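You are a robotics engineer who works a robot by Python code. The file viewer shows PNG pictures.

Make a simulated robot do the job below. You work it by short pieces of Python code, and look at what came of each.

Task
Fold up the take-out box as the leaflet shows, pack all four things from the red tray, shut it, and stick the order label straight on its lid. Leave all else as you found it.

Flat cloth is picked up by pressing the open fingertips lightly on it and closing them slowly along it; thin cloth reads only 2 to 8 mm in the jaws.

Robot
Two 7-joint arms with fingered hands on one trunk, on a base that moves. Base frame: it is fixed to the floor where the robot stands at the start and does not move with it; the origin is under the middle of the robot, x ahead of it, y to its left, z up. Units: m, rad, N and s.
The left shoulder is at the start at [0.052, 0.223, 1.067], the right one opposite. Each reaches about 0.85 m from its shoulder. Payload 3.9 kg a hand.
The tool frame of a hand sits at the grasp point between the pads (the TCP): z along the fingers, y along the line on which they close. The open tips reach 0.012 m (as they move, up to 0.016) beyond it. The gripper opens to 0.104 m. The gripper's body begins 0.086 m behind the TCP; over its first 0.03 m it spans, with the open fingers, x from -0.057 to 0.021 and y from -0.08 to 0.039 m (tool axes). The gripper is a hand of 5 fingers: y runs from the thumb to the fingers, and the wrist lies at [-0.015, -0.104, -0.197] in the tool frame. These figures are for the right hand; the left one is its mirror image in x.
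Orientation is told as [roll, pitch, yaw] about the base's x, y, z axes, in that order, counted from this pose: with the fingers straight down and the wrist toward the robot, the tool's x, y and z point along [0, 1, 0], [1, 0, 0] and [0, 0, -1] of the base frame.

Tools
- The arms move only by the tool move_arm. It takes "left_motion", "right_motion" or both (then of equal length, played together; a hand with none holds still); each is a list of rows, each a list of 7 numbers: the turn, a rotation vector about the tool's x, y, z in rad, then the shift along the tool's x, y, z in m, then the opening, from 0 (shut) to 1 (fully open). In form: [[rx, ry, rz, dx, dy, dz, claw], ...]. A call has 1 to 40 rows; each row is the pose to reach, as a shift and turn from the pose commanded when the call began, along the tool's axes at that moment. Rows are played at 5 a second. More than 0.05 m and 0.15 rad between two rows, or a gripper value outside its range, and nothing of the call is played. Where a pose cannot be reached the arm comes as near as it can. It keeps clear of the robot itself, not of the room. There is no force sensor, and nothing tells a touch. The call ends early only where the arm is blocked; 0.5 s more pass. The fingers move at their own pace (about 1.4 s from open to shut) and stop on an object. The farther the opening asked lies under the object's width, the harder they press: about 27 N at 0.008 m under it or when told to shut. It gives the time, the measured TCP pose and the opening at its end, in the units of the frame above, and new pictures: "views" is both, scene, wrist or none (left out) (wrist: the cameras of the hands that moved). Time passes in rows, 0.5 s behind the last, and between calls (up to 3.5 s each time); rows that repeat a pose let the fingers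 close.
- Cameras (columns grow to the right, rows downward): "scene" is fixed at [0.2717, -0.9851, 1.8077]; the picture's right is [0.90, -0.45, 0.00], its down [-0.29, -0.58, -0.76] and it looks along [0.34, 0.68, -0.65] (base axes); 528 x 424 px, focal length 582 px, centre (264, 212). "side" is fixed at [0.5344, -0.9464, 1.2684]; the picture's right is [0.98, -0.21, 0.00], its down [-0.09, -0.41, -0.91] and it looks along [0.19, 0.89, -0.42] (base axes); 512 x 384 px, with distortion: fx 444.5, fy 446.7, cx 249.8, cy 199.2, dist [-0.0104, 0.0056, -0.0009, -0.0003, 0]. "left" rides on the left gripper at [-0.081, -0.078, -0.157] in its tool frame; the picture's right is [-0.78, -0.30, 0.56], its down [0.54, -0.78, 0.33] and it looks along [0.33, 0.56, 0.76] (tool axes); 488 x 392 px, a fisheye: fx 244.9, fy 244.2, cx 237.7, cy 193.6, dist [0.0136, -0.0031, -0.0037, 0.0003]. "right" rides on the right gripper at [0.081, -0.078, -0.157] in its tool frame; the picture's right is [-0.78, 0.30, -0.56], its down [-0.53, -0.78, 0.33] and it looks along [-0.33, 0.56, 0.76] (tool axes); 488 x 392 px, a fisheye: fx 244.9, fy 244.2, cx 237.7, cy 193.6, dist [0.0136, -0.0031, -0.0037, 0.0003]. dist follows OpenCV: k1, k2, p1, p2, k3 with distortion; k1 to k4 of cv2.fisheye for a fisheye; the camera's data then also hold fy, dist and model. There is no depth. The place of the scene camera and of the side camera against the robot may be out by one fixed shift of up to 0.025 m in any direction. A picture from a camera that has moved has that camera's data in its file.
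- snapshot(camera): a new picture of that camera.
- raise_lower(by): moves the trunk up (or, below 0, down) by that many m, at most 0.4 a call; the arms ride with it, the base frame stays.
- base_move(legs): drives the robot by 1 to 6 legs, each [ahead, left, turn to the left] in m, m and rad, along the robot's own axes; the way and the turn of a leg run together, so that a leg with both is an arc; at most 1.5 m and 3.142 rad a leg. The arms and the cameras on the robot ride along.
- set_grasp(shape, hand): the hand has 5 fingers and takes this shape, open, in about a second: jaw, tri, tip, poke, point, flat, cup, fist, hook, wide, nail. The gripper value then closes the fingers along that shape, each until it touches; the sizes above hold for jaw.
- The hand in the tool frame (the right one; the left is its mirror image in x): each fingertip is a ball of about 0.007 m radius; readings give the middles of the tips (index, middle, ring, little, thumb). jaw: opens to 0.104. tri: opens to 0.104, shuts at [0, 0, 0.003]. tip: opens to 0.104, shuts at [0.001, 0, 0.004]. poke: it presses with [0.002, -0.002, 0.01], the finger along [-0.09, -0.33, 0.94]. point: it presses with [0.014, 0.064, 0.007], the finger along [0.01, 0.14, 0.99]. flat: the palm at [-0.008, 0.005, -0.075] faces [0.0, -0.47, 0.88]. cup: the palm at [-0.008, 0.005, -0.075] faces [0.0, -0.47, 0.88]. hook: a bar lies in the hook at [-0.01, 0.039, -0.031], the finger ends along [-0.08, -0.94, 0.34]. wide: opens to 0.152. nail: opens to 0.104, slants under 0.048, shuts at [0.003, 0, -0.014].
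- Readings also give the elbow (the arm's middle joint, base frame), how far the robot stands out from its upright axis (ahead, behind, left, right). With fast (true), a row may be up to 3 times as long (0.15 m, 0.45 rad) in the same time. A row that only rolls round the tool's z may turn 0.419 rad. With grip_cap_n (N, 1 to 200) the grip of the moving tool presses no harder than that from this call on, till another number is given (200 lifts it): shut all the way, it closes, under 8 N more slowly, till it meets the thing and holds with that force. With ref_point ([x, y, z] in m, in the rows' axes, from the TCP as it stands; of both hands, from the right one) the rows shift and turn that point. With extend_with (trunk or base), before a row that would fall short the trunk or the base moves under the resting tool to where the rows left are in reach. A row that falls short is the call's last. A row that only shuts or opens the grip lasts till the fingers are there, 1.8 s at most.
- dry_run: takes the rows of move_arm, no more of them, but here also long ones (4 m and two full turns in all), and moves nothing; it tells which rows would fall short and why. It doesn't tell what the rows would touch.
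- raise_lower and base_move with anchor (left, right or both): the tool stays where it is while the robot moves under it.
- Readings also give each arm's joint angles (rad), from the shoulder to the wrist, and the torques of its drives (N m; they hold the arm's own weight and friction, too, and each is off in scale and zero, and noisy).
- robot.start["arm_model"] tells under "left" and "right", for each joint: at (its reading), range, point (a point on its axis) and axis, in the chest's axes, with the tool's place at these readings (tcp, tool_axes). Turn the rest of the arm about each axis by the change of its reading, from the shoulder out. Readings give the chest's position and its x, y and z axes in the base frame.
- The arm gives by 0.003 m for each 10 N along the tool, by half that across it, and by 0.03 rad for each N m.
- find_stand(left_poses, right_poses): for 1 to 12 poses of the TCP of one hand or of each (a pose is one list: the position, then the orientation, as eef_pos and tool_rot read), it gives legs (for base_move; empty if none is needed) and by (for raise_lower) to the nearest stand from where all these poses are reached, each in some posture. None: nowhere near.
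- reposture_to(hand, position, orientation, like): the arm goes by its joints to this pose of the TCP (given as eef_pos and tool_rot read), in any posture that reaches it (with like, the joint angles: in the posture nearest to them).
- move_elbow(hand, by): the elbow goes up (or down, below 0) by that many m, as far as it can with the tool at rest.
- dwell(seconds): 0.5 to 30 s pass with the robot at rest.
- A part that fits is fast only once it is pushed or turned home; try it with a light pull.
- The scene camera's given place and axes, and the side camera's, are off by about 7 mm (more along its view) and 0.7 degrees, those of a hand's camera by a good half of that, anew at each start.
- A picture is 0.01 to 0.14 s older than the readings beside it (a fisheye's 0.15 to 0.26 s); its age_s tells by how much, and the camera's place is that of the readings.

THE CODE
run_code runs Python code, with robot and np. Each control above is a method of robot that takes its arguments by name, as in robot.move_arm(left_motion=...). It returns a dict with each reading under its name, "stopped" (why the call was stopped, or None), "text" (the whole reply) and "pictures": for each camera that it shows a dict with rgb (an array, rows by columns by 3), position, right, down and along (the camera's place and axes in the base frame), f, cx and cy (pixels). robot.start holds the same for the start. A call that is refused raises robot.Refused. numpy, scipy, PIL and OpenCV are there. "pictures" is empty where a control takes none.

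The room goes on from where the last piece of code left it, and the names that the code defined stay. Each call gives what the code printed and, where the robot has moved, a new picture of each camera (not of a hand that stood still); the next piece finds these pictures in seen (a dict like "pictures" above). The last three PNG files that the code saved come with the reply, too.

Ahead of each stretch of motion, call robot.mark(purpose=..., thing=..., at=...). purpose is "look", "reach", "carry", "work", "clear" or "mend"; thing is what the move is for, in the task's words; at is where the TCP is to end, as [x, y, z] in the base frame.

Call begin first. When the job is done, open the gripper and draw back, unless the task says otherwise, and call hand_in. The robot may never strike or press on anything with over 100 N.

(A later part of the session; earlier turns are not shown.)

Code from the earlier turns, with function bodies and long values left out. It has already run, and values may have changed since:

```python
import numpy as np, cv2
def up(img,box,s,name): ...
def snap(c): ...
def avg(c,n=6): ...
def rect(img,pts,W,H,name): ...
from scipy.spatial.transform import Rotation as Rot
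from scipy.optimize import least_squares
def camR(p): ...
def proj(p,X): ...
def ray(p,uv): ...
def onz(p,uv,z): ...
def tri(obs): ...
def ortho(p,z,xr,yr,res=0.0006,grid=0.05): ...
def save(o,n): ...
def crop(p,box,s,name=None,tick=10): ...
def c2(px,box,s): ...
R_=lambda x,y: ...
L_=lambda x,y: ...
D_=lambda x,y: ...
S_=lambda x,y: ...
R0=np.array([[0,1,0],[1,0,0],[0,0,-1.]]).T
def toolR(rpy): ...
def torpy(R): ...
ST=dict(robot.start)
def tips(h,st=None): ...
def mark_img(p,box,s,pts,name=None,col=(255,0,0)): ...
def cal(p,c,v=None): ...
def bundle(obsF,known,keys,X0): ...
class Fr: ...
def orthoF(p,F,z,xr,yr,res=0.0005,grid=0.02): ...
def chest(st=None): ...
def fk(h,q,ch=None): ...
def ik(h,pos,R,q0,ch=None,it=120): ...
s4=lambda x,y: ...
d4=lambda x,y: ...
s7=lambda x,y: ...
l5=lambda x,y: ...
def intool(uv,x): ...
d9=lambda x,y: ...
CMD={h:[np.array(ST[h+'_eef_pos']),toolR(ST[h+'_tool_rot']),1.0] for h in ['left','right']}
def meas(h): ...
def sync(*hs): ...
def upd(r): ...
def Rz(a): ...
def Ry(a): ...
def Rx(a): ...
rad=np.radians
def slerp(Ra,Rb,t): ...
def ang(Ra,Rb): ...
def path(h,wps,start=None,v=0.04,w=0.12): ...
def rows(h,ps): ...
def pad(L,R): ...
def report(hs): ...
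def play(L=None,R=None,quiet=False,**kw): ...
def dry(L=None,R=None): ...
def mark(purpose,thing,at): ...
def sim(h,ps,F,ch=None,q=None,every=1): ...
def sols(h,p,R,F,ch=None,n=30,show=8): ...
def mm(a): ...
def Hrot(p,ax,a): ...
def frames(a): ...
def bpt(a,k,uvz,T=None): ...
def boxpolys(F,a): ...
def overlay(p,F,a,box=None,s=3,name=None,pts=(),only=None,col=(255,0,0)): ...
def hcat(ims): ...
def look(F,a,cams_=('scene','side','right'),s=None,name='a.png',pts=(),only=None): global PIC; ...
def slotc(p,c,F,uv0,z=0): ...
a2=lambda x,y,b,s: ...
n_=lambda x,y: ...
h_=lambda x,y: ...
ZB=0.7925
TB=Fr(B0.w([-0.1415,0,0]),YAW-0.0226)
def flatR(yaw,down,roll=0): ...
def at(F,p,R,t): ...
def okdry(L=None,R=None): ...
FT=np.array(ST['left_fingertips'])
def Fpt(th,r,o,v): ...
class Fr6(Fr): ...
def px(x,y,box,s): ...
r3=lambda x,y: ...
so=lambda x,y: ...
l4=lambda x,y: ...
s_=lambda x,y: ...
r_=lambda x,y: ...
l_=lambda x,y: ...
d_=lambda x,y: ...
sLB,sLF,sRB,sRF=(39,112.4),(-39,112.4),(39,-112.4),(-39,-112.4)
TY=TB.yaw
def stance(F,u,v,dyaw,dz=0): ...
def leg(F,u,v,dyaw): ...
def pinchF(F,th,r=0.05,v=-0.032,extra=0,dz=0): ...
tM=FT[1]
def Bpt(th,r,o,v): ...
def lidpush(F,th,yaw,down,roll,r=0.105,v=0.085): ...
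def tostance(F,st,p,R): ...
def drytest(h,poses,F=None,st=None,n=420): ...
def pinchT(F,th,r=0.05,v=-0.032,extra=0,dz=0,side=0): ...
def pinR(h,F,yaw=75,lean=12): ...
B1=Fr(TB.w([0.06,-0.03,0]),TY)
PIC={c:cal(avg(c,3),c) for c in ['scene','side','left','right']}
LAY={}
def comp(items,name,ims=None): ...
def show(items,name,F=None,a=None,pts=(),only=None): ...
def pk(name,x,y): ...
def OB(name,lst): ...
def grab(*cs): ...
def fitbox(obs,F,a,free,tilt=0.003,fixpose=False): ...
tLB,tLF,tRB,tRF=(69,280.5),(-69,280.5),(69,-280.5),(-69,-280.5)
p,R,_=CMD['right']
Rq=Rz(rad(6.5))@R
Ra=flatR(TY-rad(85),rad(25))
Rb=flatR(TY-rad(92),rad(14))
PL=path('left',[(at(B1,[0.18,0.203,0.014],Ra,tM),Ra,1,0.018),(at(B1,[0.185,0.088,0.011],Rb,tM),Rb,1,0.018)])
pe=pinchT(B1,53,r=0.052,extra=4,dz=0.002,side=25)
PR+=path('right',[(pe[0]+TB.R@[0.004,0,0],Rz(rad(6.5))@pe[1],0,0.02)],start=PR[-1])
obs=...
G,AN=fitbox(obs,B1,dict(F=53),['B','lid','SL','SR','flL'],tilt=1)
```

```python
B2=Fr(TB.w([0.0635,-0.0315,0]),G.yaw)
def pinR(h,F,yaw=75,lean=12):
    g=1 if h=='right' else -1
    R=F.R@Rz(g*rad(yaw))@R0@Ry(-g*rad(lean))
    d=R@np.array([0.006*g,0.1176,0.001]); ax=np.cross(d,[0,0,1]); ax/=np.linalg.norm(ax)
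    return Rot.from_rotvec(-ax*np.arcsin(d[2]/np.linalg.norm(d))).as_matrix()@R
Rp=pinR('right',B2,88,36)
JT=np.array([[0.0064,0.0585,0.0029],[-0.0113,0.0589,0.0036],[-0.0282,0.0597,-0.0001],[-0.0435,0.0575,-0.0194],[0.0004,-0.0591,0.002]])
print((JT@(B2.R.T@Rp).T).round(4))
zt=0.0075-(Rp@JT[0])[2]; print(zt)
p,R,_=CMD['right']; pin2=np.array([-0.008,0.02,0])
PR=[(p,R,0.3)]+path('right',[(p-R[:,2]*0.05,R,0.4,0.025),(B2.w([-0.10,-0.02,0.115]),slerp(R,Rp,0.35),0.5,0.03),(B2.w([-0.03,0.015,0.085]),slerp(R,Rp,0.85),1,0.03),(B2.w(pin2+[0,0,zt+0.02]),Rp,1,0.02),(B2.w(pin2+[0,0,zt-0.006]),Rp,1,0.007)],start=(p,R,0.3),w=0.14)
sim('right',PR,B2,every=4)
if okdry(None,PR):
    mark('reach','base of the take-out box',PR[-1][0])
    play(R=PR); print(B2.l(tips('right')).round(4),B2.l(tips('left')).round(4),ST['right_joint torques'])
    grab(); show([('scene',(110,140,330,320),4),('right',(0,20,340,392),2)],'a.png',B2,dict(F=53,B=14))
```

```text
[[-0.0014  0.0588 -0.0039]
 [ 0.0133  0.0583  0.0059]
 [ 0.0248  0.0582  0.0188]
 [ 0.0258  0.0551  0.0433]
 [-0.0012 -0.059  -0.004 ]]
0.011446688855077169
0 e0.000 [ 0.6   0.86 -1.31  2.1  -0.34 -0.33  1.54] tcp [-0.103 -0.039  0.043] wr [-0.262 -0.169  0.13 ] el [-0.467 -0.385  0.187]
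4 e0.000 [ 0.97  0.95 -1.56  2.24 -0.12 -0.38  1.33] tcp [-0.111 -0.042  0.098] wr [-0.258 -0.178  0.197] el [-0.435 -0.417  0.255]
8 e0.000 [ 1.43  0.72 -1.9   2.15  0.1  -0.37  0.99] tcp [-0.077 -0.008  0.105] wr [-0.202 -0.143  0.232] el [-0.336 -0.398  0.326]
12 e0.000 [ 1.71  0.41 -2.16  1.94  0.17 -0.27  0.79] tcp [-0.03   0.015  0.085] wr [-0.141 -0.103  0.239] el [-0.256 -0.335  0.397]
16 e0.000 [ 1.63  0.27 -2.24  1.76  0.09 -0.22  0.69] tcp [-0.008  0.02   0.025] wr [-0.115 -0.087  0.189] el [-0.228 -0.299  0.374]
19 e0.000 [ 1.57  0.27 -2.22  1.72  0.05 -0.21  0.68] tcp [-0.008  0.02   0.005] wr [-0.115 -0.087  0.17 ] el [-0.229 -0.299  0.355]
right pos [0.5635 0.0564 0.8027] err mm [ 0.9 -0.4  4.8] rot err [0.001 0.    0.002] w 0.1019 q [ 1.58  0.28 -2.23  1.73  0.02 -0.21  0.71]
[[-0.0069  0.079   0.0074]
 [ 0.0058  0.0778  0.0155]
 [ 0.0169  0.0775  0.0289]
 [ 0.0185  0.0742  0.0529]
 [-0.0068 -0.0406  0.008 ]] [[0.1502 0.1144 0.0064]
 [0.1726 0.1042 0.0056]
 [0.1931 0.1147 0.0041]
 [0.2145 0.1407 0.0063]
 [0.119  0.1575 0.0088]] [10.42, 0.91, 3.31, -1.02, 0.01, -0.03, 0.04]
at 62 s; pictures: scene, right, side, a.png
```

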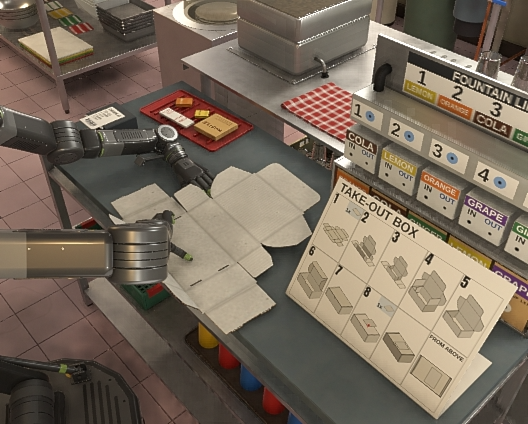

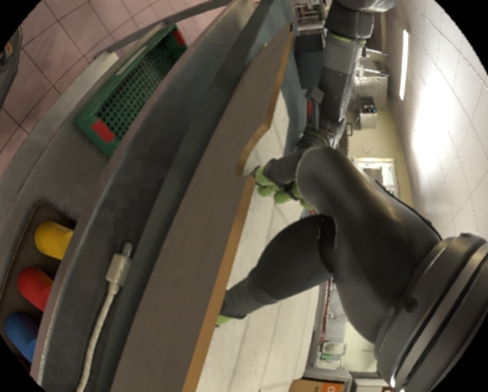

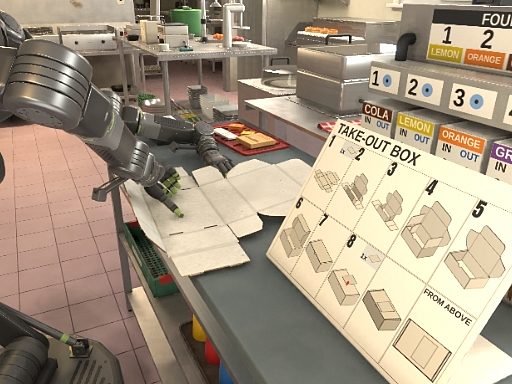

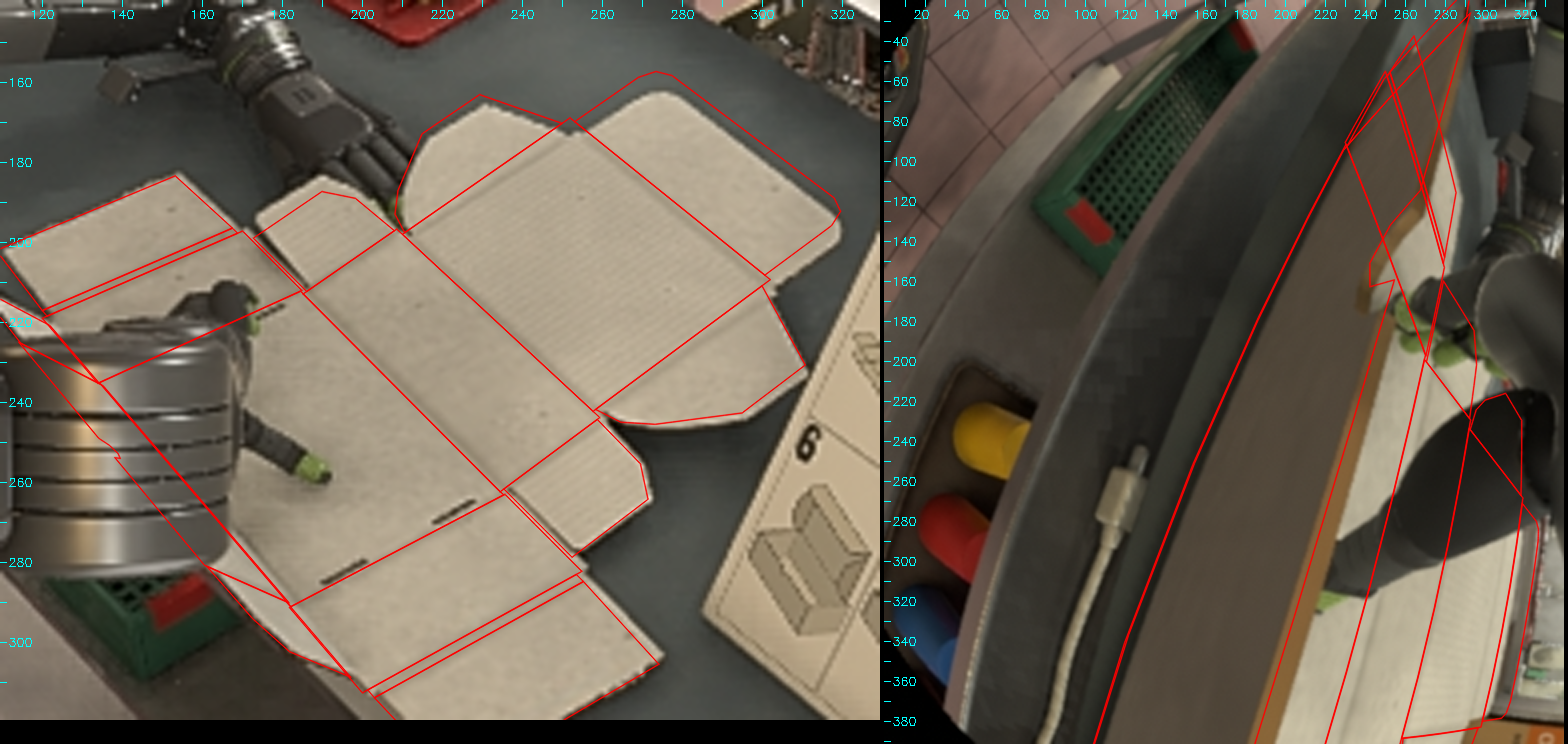

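```python
CAMT={'left':np.array([-0.081,-0.078,-0.157]),'right':np.array([0.081,-0.078,-0.157])}
def backpose(F,th,v=0.086,r=0.104):
    dl=np.interp(th,[10,35,55,90,118],[13,4,-3,-10,-15]); yw=np.interp(th,[10,50,118],[-88,-99,-100]); tot=np.interp(th,[10,50,118],[2,42,70])
    Rl=flatR(rad(yw),rad(dl),rad(tot-th)); Rw=Ry(-rad(th))
    rel=(FT-FT[1])@Rl.T            # wall frame: x along the wall, z to its inner side
    top=rel[:3,2].max()
    pm=np.array([r+0.005*(th>50),v,-0.008-top]); P=np.array([0.075,0,-0.001])+Rw@pm
    R=F.R@Rw@Rl
    return (at(F,P,R,FT[1]),R,1),rel+pm
PL=[];prev=CMD['left']
for th in list(range(16,113,8))+[114]:
    ps,rel=backpose(B2,th); PL+=path('left',[ps],start=prev,v=0.03,w=0.14); prev=PL[-1]
    if th%24==16 or th>110: print(th,'cam',B2.l(ps[0]+ps[1]@CAMT['left']).round(3),'thumb',rel[4].round(3),'index',rel[0].round(3))
print(len(PL)); q=sim('left',PL,B2,every=4); print(okdry(PL))
```

```text
16 cam [0.078 0.313 0.018] thumb [ 0.05   0.141 -0.007] index [ 0.08   0.098 -0.008]
40 cam [0.111 0.324 0.01 ] thumb [ 0.057  0.146 -0.014] index [ 0.082  0.1   -0.008]
64 cam [0.125 0.326 0.03 ] thumb [ 0.064  0.148 -0.014] index [ 0.088  0.102 -0.008]
88 cam [0.109 0.327 0.052] thumb [ 0.067  0.15  -0.011] index [ 0.09   0.103 -0.008]
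112 cam [0.08 0.33 0.07] thumb [ 0.072  0.152 -0.007] index [ 0.093  0.104 -0.008]
114 cam [0.077 0.33  0.071] thumb [ 0.073  0.153 -0.006] index [ 0.093  0.104 -0.008]
19
0 e0.000 [ 0.7   0.49 -0.26  0.58  1.83 -1.35 -1.9 ] tcp [ 0.167  0.175 -0.058] wr [0.167 0.368 0.055] el [-0.116  0.373  0.165]
4 e0.000 [ 0.78  0.46 -0.22  0.45  1.85 -1.41 -2.25] tcp [ 0.19   0.16  -0.038] wr [0.179 0.361 0.059] el [-0.1    0.356  0.178]
8 e0.000 [ 0.82  0.46 -0.21  0.45  1.86 -1.48 -2.5 ] tcp [ 0.203  0.153 -0.005] wr [0.192 0.359 0.081] el [-0.092  0.354  0.187]
12 e0.000 [ 0.68  0.52 -0.17  0.84  1.88 -1.46 -2.52] tcp [0.19  0.146 0.042] wr [0.179 0.355 0.123] el [-0.119  0.383  0.165]
16 e0.000 [ 0.47  0.6  -0.13  1.27  1.85 -1.36 -2.5 ] tcp [0.149 0.145 0.073] wr [0.13  0.349 0.163] el [-0.163  0.424  0.144]
18 e0.000 [ 0.4   0.62 -0.11  1.4   1.83 -1.31 -2.5 ] tcp [0.134 0.146 0.078] wr [0.11  0.347 0.172] el [-0.178  0.437  0.14 ]
True
at 62 s; pictures: scene, side
```

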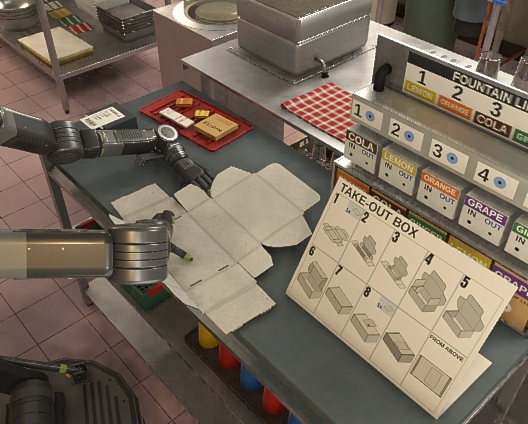

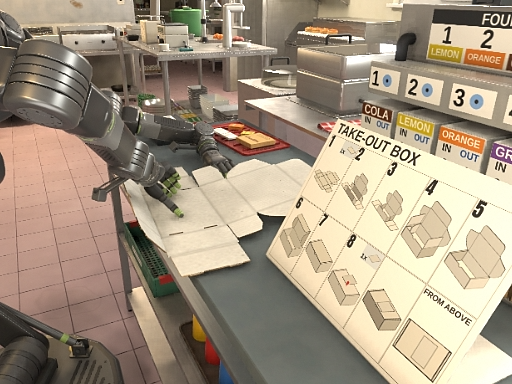

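```python
def backpose(F,th,v=0.077,r=0.104):
    dl=np.interp(th,[10,35,55,90,118],[14,10,3,-10,-15]); yw=np.interp(th,[10,50,118],[-88,-97,-100]); tot=np.interp(th,[10,35,60,118],[0,12,36,70])
    Rl=flatR(rad(yw),rad(dl),rad(tot-th)); Rw=Ry(-rad(th))
    rel=(FT-FT[1])@Rl.T; top=rel[:3,2].max()
    pm=np.array([r+0.005*(th>50),v,-0.008-top]); P=np.array([0.075,0,-0.001])+Rw@pm
    R=F.R@Rw@Rl
    return (at(F,P,R,FT[1]),R,1),rel+pm
PL=[];prev=CMD['left'];cz=[]
for th in [16,24,32,40,48,56,64,72,80,88,96,104,110,114]:
    ps,rel=backpose(B2,th); PL+=path('left',[ps],start=prev,v=0.03,w=0.14); prev=PL[-1]
    cz.append(round(B2.l(ps[0]+ps[1]@CAMT['left'])[2],3))
print(cz,len(PL))
if min(cz)>0.028 and okdry(PL):
    mark('work','back wall of the take-out box',PL[-1][0])
    play(PL); print(B2.l(tips('left')).round(4),B2.l(tips('right')).round(4))
    grab(); show([('scene',(110,100,330,320),4),('side',(100,40,300,280),3)],'a.png',B2,dict(F=53,B=114))
```

```text
[np.float64(0.031), np.float64(0.033), np.float64(0.037), np.float64(0.037), np.float64(0.036), np.float64(0.038), np.float64(0.038), np.float64(0.041), np.float64(0.045), np.float64(0.051), np.float64(0.058), np.float64(0.064), np.float64(0.069), np.float64(0.071)] 15
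left pos [0.6826 0.1948 0.8717] err mm [ 0.7 -2.2  2.2] rot err [ 0.    -0.003  0.002] w 0.0004 q [ 0.42  0.63 -0.16  1.42  1.83 -1.27 -2.47]
[[0.0432 0.0932 0.0903]
 [0.048  0.0755 0.1085]
 [0.0643 0.0767 0.126 ]
 [0.082  0.093  0.151 ]
 [0.0523 0.1408 0.0711]] [[-0.0089  0.079   0.0087]
 [ 0.0061  0.0782  0.0166]
 [ 0.0171  0.078   0.03  ]
 [ 0.0188  0.0748  0.0541]
 [-0.0076 -0.0408  0.0078]]
at 65 s; pictures: scene, left, side, a.png
```

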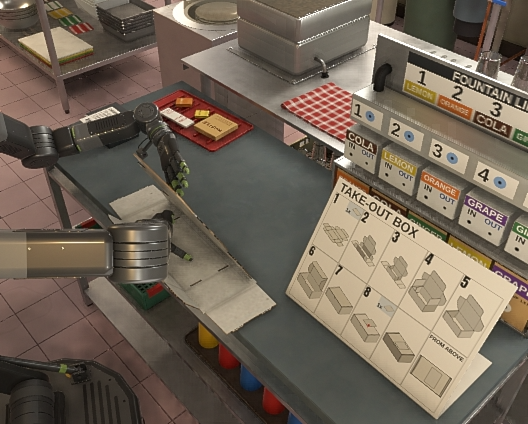

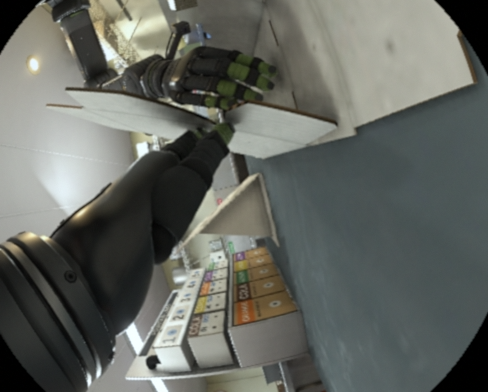

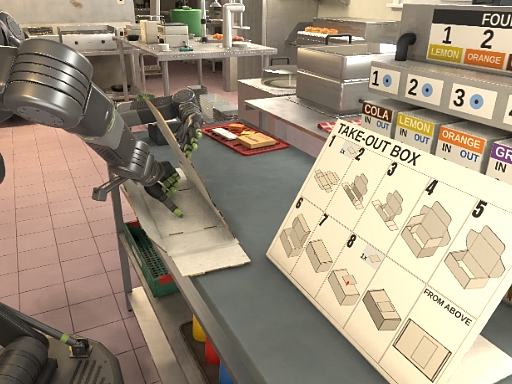

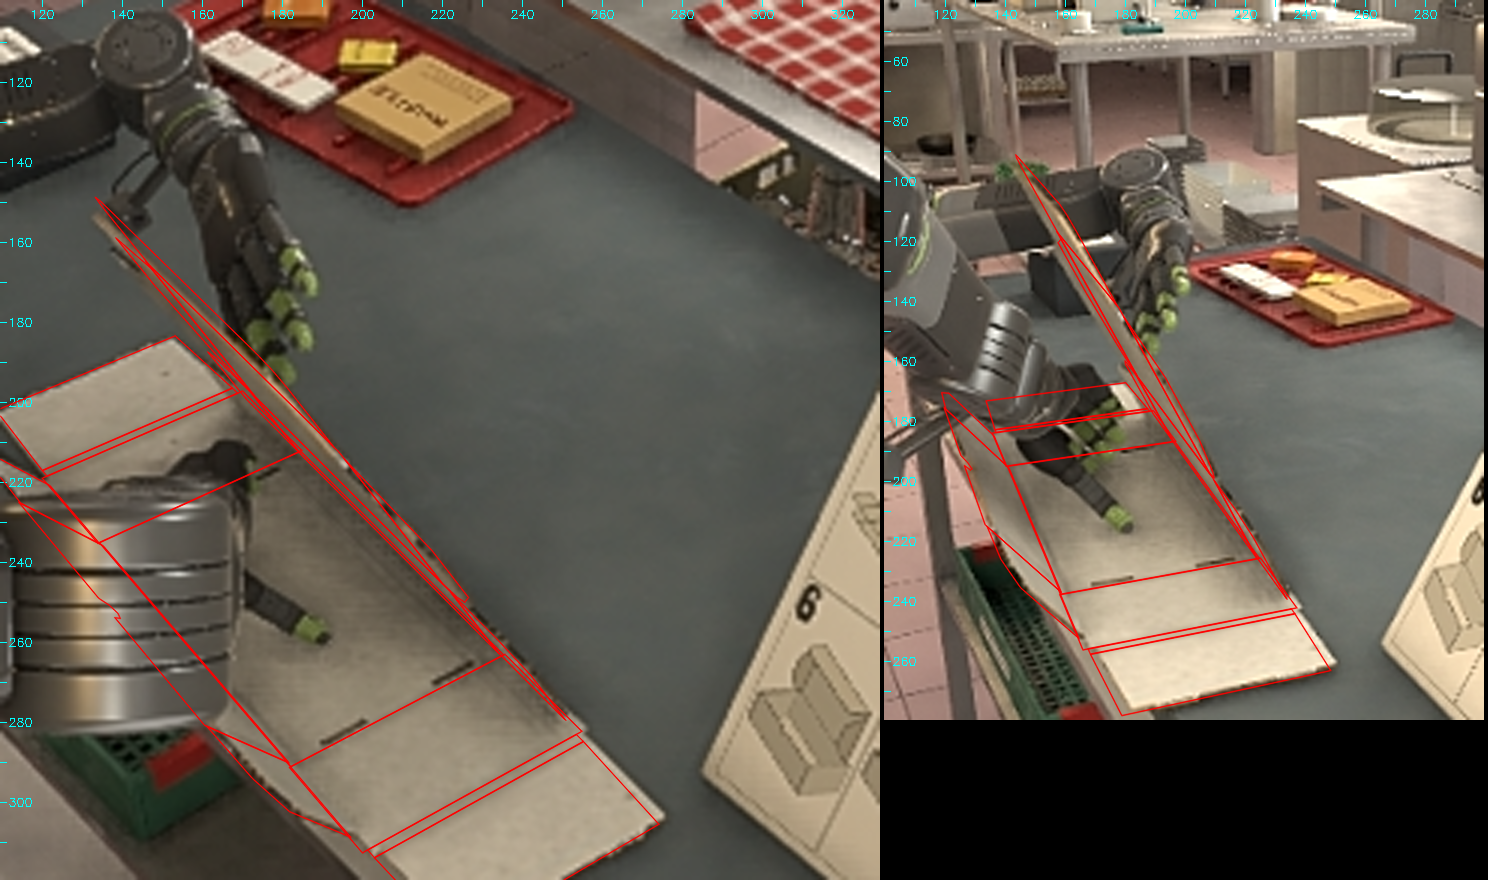

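```python
PL=[];prev=CMD['left']
for th in [106,97,88,79,72]:
    ps,rel=backpose(B2,th); PL+=path('left',[ps],start=prev,v=0.03,w=0.14); prev=PL[-1]
mark('clear','back wall of the take-out box',PL[-1][0])
play(PL)
grab(); show([('side',(130,50,290,280),4),('left',(0,0,488,240),2)],'a.png',B2,dict(F=53,B=88))
```

```text
left pos [0.7299 0.2082 0.8257] err mm [ 2.6 -3.1 -0.3] rot err [-0.001 -0.    -0.003] w 0.0004 q [ 0.63  0.53 -0.2   0.93  1.9  -1.37 -2.34]
at 67 s; pictures: scene, left, side, a.png
```

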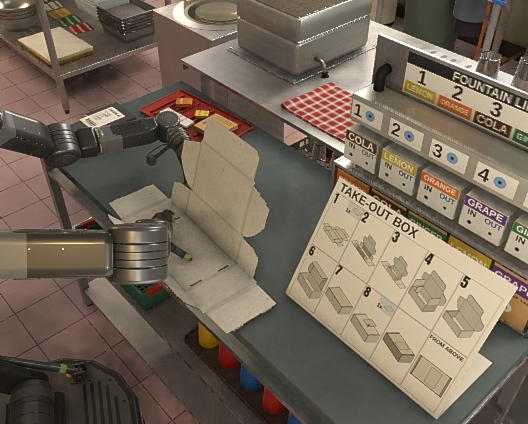

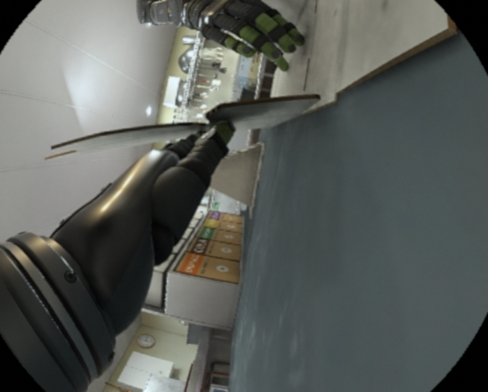

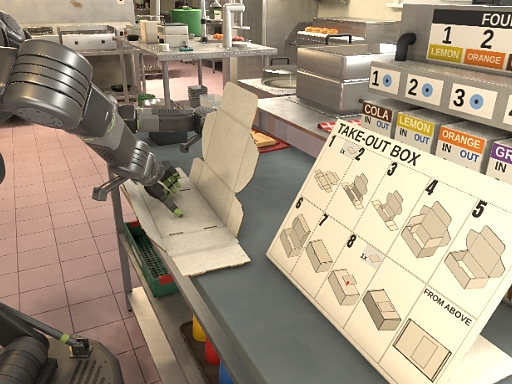

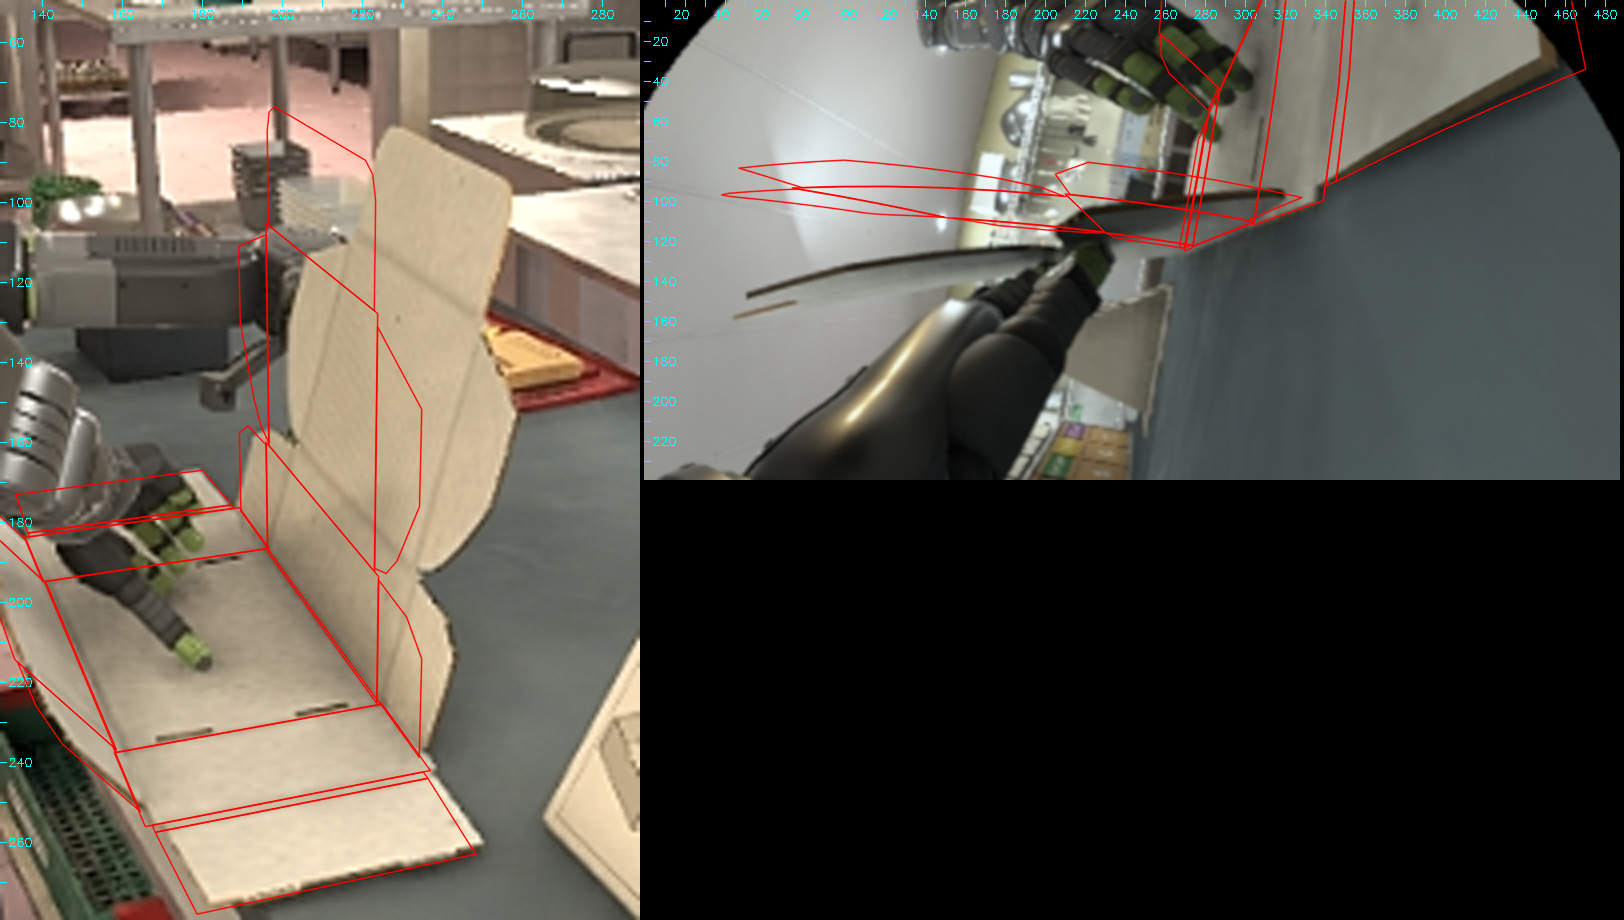

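```python
obs=OB('a.png',[('base',sRF,184,735),('base',sRB,322,709),('base',sLB,219,560),('IR',tRB,484,843),('IR',tRF,210,906),('lid',(153,-108.5),418,570),('flR',(266,-176.5),517,407),('lid',(298,-105),481,317),('tuck',(367,-98),510,182),('eBR',(136,-186),455,655),('flL',(266,176.5),747,295),('eBL',(136,186),1084,209),('IL',tLB,1541,52)])
G,AN=fitbox(obs,B2,dict(F=53,B=73),['B','lid','tuck','eBL','flL'])
T=frames(AN)
for k in ['lid','eBL']:
    print(k,((G.l(tips('left'))-T[k][:3,3])@T[k][:3,:3]).round(4))
```

```text
pose in table frame [ 0.0631 -0.0382  0.0034] yaw deg -3.8 roll,pitch [-0.4  0.3] {'B': 72.9, 'lid': 1.2, 'tuck': -0.4, 'eBL': 1.2, 'flL': -1.3}
 res [0.5 0.4 0.4 1.6 1.  0.9 0.6 1.3 0.4 1.  0.9 0.4 0.3]
lid [[ 0.1619  0.093  -0.0146]
 [ 0.1819  0.0791 -0.0211]
 [ 0.197   0.0836 -0.0392]
 [ 0.218   0.104  -0.0578]
 [ 0.1386  0.1411 -0.0127]]
eBL [[ 0.1622  0.0928 -0.014 ]
 [ 0.1823  0.0787 -0.0197]
 [ 0.1978  0.0828 -0.0376]
 [ 0.2191  0.1029 -0.0562]
 [ 0.1389  0.1408 -0.0135]]
at 67 s; pictures: none, as the robot has not moved
```

```python
B2=Fr(TB.w([0.063,-0.034,0]),TY+rad(-4.1))
def backpose(F,th,v=0.077,r=0.104):
    dl=np.interp(th,[10,35,55,90,118,135],[14,10,3,-10,-17,-24]); yw=np.interp(th,[10,50,118,135],[-88,-97,-100,-100]); tot=np.interp(th,[10,35,60,118,135],[0,12,36,72,86])
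    Rl=flatR(rad(yw),rad(dl),rad(tot-th)); Rw=Ry(-rad(th))
    rel=(FT-FT[1])@Rl.T; top=rel[:3,2].max()
    pm=np.array([r+0.005*(th>50),v,-0.008-top]); P=np.array([0.075,0,-0.001])+Rw@pm
    R=F.R@Rw@Rl
    return (at(F,P,R,FT[1]),R,1),rel+pm
def pinpose(h,F,u,v,yaw,lean,press):
    R=pinR(h,F,yaw,lean); t=JT*([1,1,1] if h=='right' else [-1,1,1]); m=(t[0]+t[4])/2
    return (F.w([u,v,0.0075-press])-R@m,R,1)
PR=path('right',[pinpose('right',B2,-0.010,0.02,88,39,-0.004)+(0.006,),pinpose('right',B2,-0.024,0.02,88,47,-0.002)+(0.01,),pinpose('right',B2,-0.024,0.02,88,47,0.006)+(0.005,)])
PL=[tuple(CMD['left'])]*len(PR);prev=CMD['left']
for th in [81,90,99,108,116,123,129,133]:
    ps,rel=backpose(B2,th); PL+=path('left',[ps],start=prev,v=0.03,w=0.14); prev=PL[-1]
print(rel.round(3),B2.l(ps[0]+ps[1]@CAMT['left']))
sim('left',PL[-3:],B2); sim('right',PR[-1:],B2)
if okdry(PL,PR):
    mark('work','back wall of the take-out box',PL[-1][0])
    play(PL,PR); print(B2.l(tips('left')).round(4),B2.l(tips('right')).round(4))
    grab(); show([('side',(80,80,270,280),4),('left',(0,0,488,240),2)],'a.png',B2,dict(F=53,B=131))
```

```text
[[ 0.094  0.097 -0.008]
 [ 0.109  0.077 -0.017]
 [ 0.122  0.077 -0.037]
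 [ 0.13   0.089 -0.068]
 [ 0.075  0.145 -0.012]] [0.07387054 0.31757445 0.09029409]
0 e0.000 [ 0.39  0.64 -0.16  1.5   1.79 -1.27 -2.55] tcp [0.124 0.132 0.085] wr [0.1   0.33  0.185] el [-0.176  0.447  0.141]
1 e0.000 [ 0.37  0.66 -0.16  1.56  1.75 -1.26 -2.58] tcp [0.115 0.129 0.089] wr [0.089 0.326 0.193] el [-0.181  0.453  0.141]
2 e0.000 [ 0.35  0.67 -0.16  1.61  1.73 -1.25 -2.6 ] tcp [0.11  0.128 0.091] wr [0.081 0.322 0.197] el [-0.184  0.457  0.141]
0 e0.000 [ 1.4   0.4  -2.11  1.83 -0.23 -0.39  0.61] tcp [-0.023  0.02   0.006] wr [-0.161 -0.086  0.147] el [-0.263 -0.323  0.305]
left pos [0.6599 0.1794 0.8849] err mm [ 1.7 -2.5  1.5] rot err [0.    0.002 0.003] w 0.0958 q [ 0.36  0.67 -0.18  1.62  1.73 -1.23 -2.58]
right pos [0.5491 0.0503 0.8025] err mm [ 1.7 -1.1  4.3] rot err [-0.008 -0.001 -0.004] w 0.0952 q [ 1.43  0.39 -2.13  1.84 -0.24 -0.4   0.65]
[[0.0168 0.0945 0.0766]
 [0.0143 0.0749 0.0923]
 [0.0247 0.0726 0.1141]
 [0.0375 0.0846 0.1436]
 [0.0332 0.1443 0.0632]] [[-0.0241  0.0809  0.0047]
 [-0.0093  0.0769  0.0171]
 [-0.0011  0.0767  0.0324]
 [-0.0041  0.0736  0.0564]
 [-0.0229 -0.041   0.0078]]
at 71 s; pictures: scene, right, left, side, a.png
```

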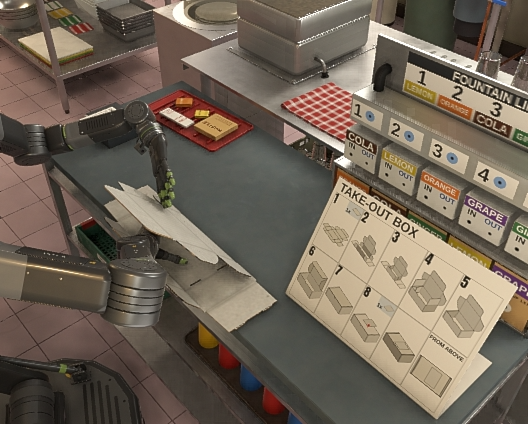

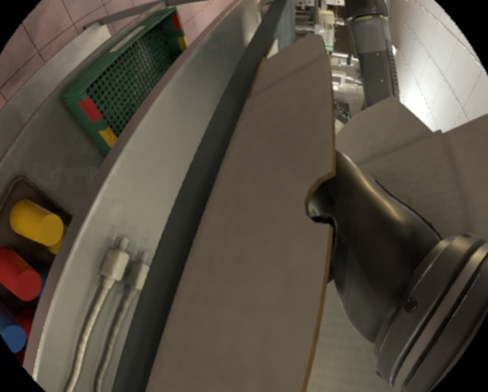

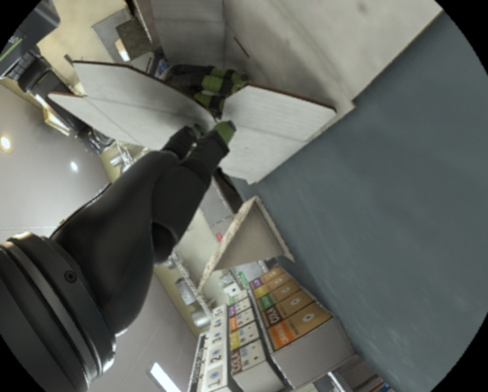

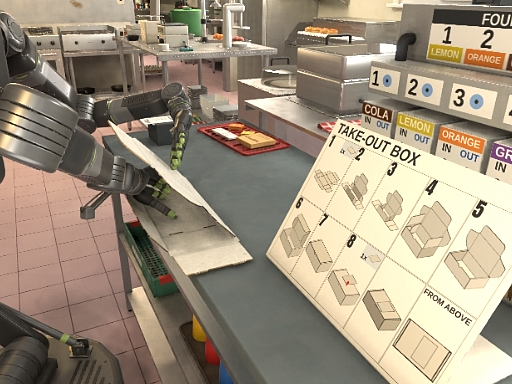

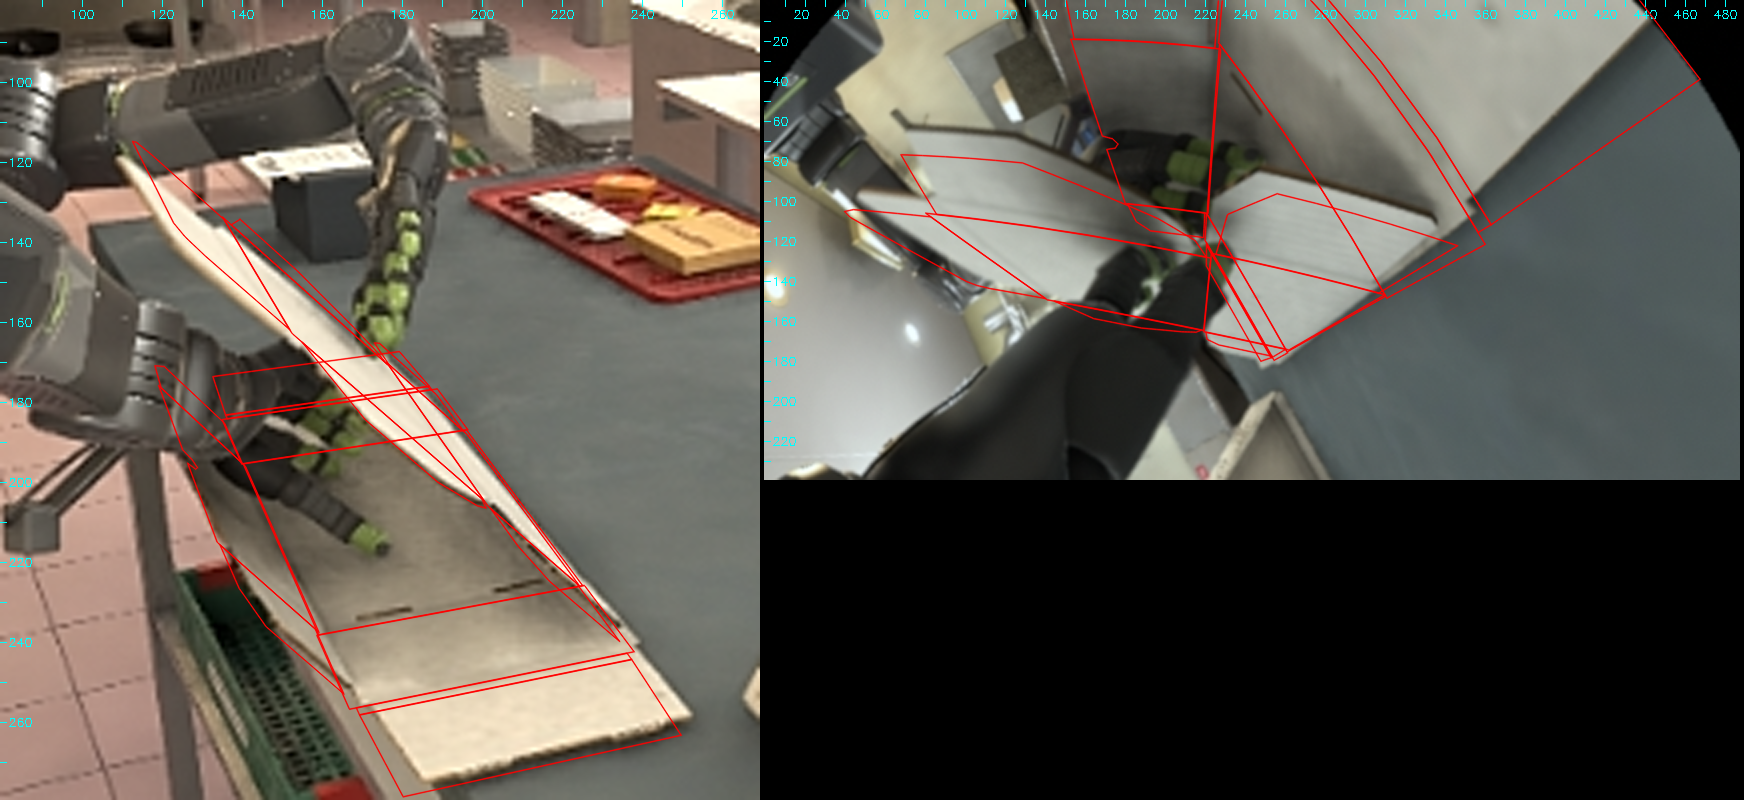

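```python
PL=[];prev=CMD['left']
for th in [124,114,104,94,85,78]:
    ps,rel=backpose(B2,th); PL+=path('left',[ps],start=prev,v=0.03,w=0.14); prev=PL[-1]
mark('clear','back wall of the take-out box',PL[-1][0])
play(PL)
grab(); show([('side',(110,50,270,280),4),('scene',(140,100,290,340),4)],'a.png')
```

```text
left pos [0.7233 0.2053 0.8344] err mm [ 0.8 -1.8 -0. ] rot err [-0.002  0.005 -0.   ] w 0.0 q [ 0.59  0.54 -0.19  1.01  1.9  -1.36 -2.37]
at 74 s; pictures: scene, left, side, a.png
```

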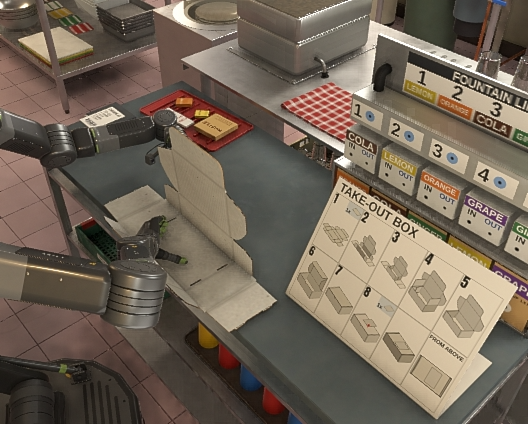

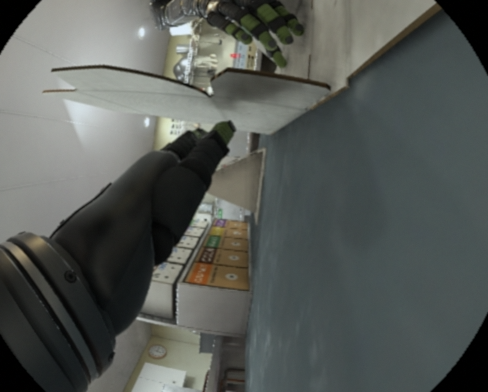

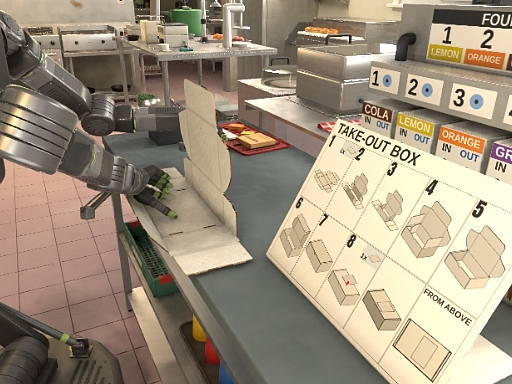

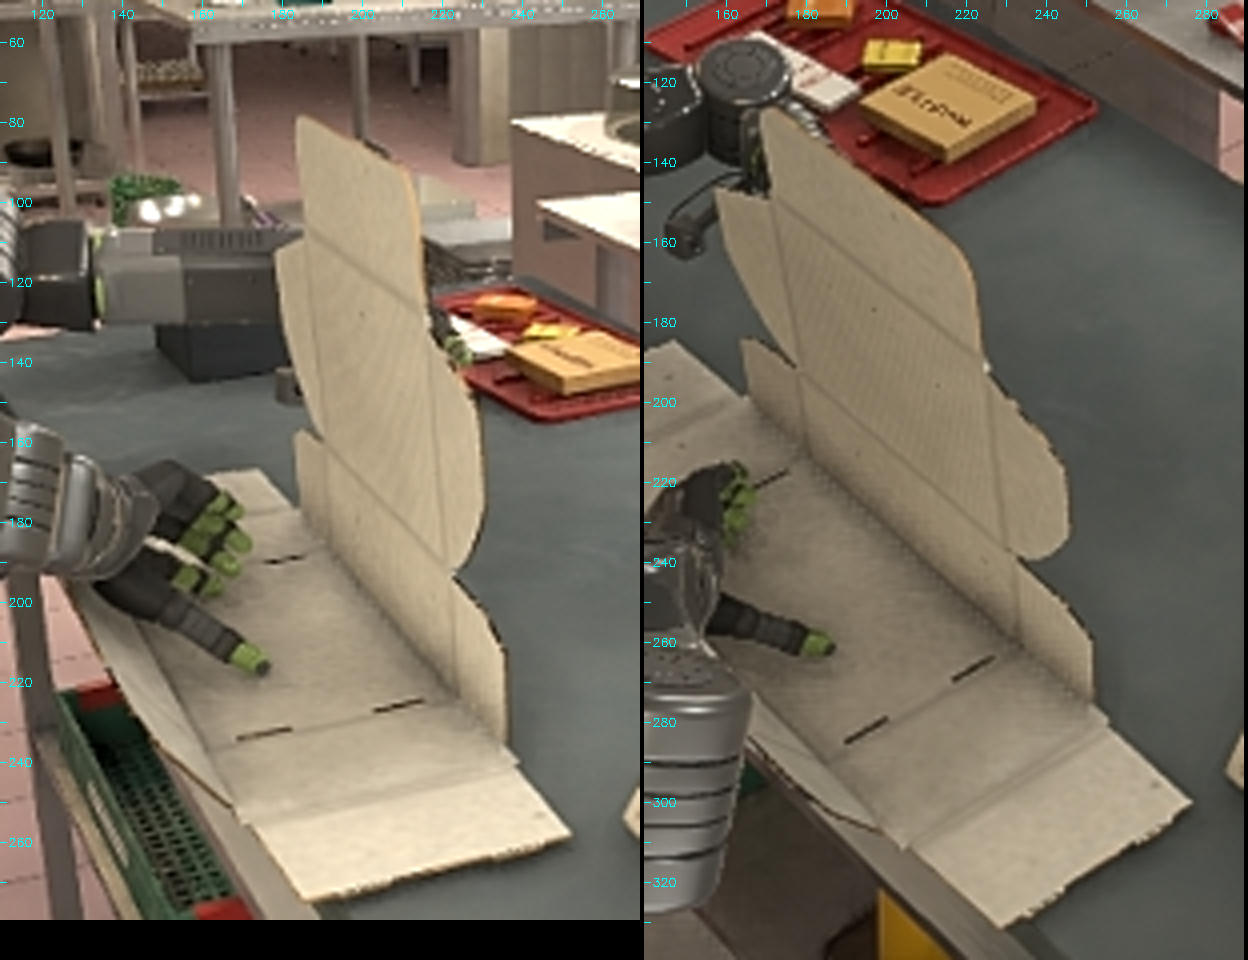

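```python
comp([('left',(0,0,488,392),1)],'l')
obs=OB('a.png',[('base',sRF,264,733),('base',sRB,399,706),('base',sLB,283,560),('IR',tRB,574,835),('IR',tRF,305,901),('lid',(153,-108.5),450,576),('flL',(266,176.5),274,251),('lid',(153,108.5),324,442),('F',(-153,-115.5),105,668),
('base',sRF,866,731),('base',sRB,973,669),('IR',tRB,1194,803),('IR',tRF,1003,929),('lid',(153,-108.5),1014,555),('flL',(266,176.5),715,190),('lid',(153,108.5),798,370),('eBL',(136,186),743,340),('IL',tLB,676,340),('flR',(266,-176.5),1058,447)])+OB('l',[('flL',(266,176.5),51,69),('eBL',(78,186),331,87)])
G,AN=fitbox(obs,B2,dict(F=53,B=90),['B','lid','eBL','flL','SR'])
```

```text
pose in table frame [ 0.0605 -0.0323  0.0017] yaw deg -1.5 roll,pitch [ 0.3 -0.6] {'B': 92.3, 'lid': 1.7, 'eBL': -3.0, 'flL': -4.1, 'SR': 2.0}
 res [0.5 0.3 0.7 0.6 0.5 2.4 1.2 0.2 1.1 0.5 0.4 0.4 0.6 2.3 2.3 0.8 2.  0.6
 5.9 1.2 0.6]
at 74 s; pictures: none, as the robot has not moved
```

```python
B2=Fr(TB.w([0.0605,-0.0323,0]),TY+rad(-1.5))
Ra=flatR(TY-rad(92),rad(8),rad(40)); Rb=flatR(TY-rad(80),rad(22),rad(10)); Rc_=flatR(TY-rad(70),rad(30))
PL=path('left',[(at(B2,[0.115,0.16,0.125],Ra,tM),Ra,1,0.035),(at(B2,[0.09,0.23,0.135],Rb,tM),Rb,1,0.035),(at(B2,[-0.04,0.24,0.12],Rc_,tM),Rc_,1,0.04)])
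PR=path('right',[pinpose('right',B2,-0.02,0.02,88,42,-0.015)+(0.01,),pinpose('right',B2,0.004,0.015,88,6,-0.02)+(0.01,)])
print([round(B2.l(p+R@CAMT['left'])[2],3) for p,R,c in PL])
if okdry(PL,PR):
    mark('clear','back wall of the take-out box',PL[-1][0])
    play(PL,PR)
    lg=leg(B2,-0.48,0.01,0); print(lg)
    mark('reach','front wall of the take-out box',B2.w([-0.15,0.05,0.06]))
    r=upd(robot.base_move(legs=[lg],anchor='both'))
    r=upd(robot.set_grasp(shape='point',hand='left'))
    report(['left','right']); sync('left','right'); print(B2.l(np.r_[ST['robot x, y, heading'][:2],0]),ST['left_fingertips'])
    grab(); show([('side',(60,50,270,280),4),('left',(100,60,400,330),2)],'a.png',B2,dict(F=53,B=92,lid=1.7))
```

```text
[np.float64(0.052), np.float64(0.06), np.float64(0.068), np.float64(0.076), np.float64(0.093), np.float64(0.11), np.float64(0.128), np.float64(0.145), np.float64(0.162), np.float64(0.179), np.float64(0.185), np.float64(0.191), np.float64(0.197), np.float64(0.203), np.float64(0.209)]
left pos [0.4124 0.3337 0.8688] err mm [ 0.5 -2.8  0.8] rot err [ 0.003 -0.002 -0.002] w 0.0 q [-0.88  0.74  0.74  2.33  1.62 -1.   -0.85]
right pos [0.5726 0.0519 0.8228] err mm [-2.2 -1.5  0. ] rot err [ 0.005 -0.002 -0.001] w 0.0953 q [ 1.83 -0.04 -2.53  1.31  0.17  0.56  1.22]
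[-0.020531743543656923, -0.1202930653126442, 0.4038418925985068]
left pos [0.4112 0.3342 0.8676] err mm [-0.7 -2.3 -0.4] rot err [-0.003  0.001  0.002] w 0.0 q [ 0.12  1.09 -0.11  1.77  1.86 -1.17 -1.09]
right pos [0.5752 0.0518 0.8241] err mm [ 0.4 -1.6  1.3] rot err [0.    0.    0.003] w 0.0953 q [ 1.88  0.13 -2.58  1.46  0.26  0.31  1.32]
[-0.47920613  0.00810067 -0.7925    ] [[-0.0138, 0.0661, -0.0026], [0.0093, -0.0062, -0.0552], [0.0254, -0.0111, -0.0564], [0.0369, -0.0111, -0.0611], [-0.0187, 0.0335, -0.0272]]
at 87 s; pictures: scene, right, left, side, a.png
```

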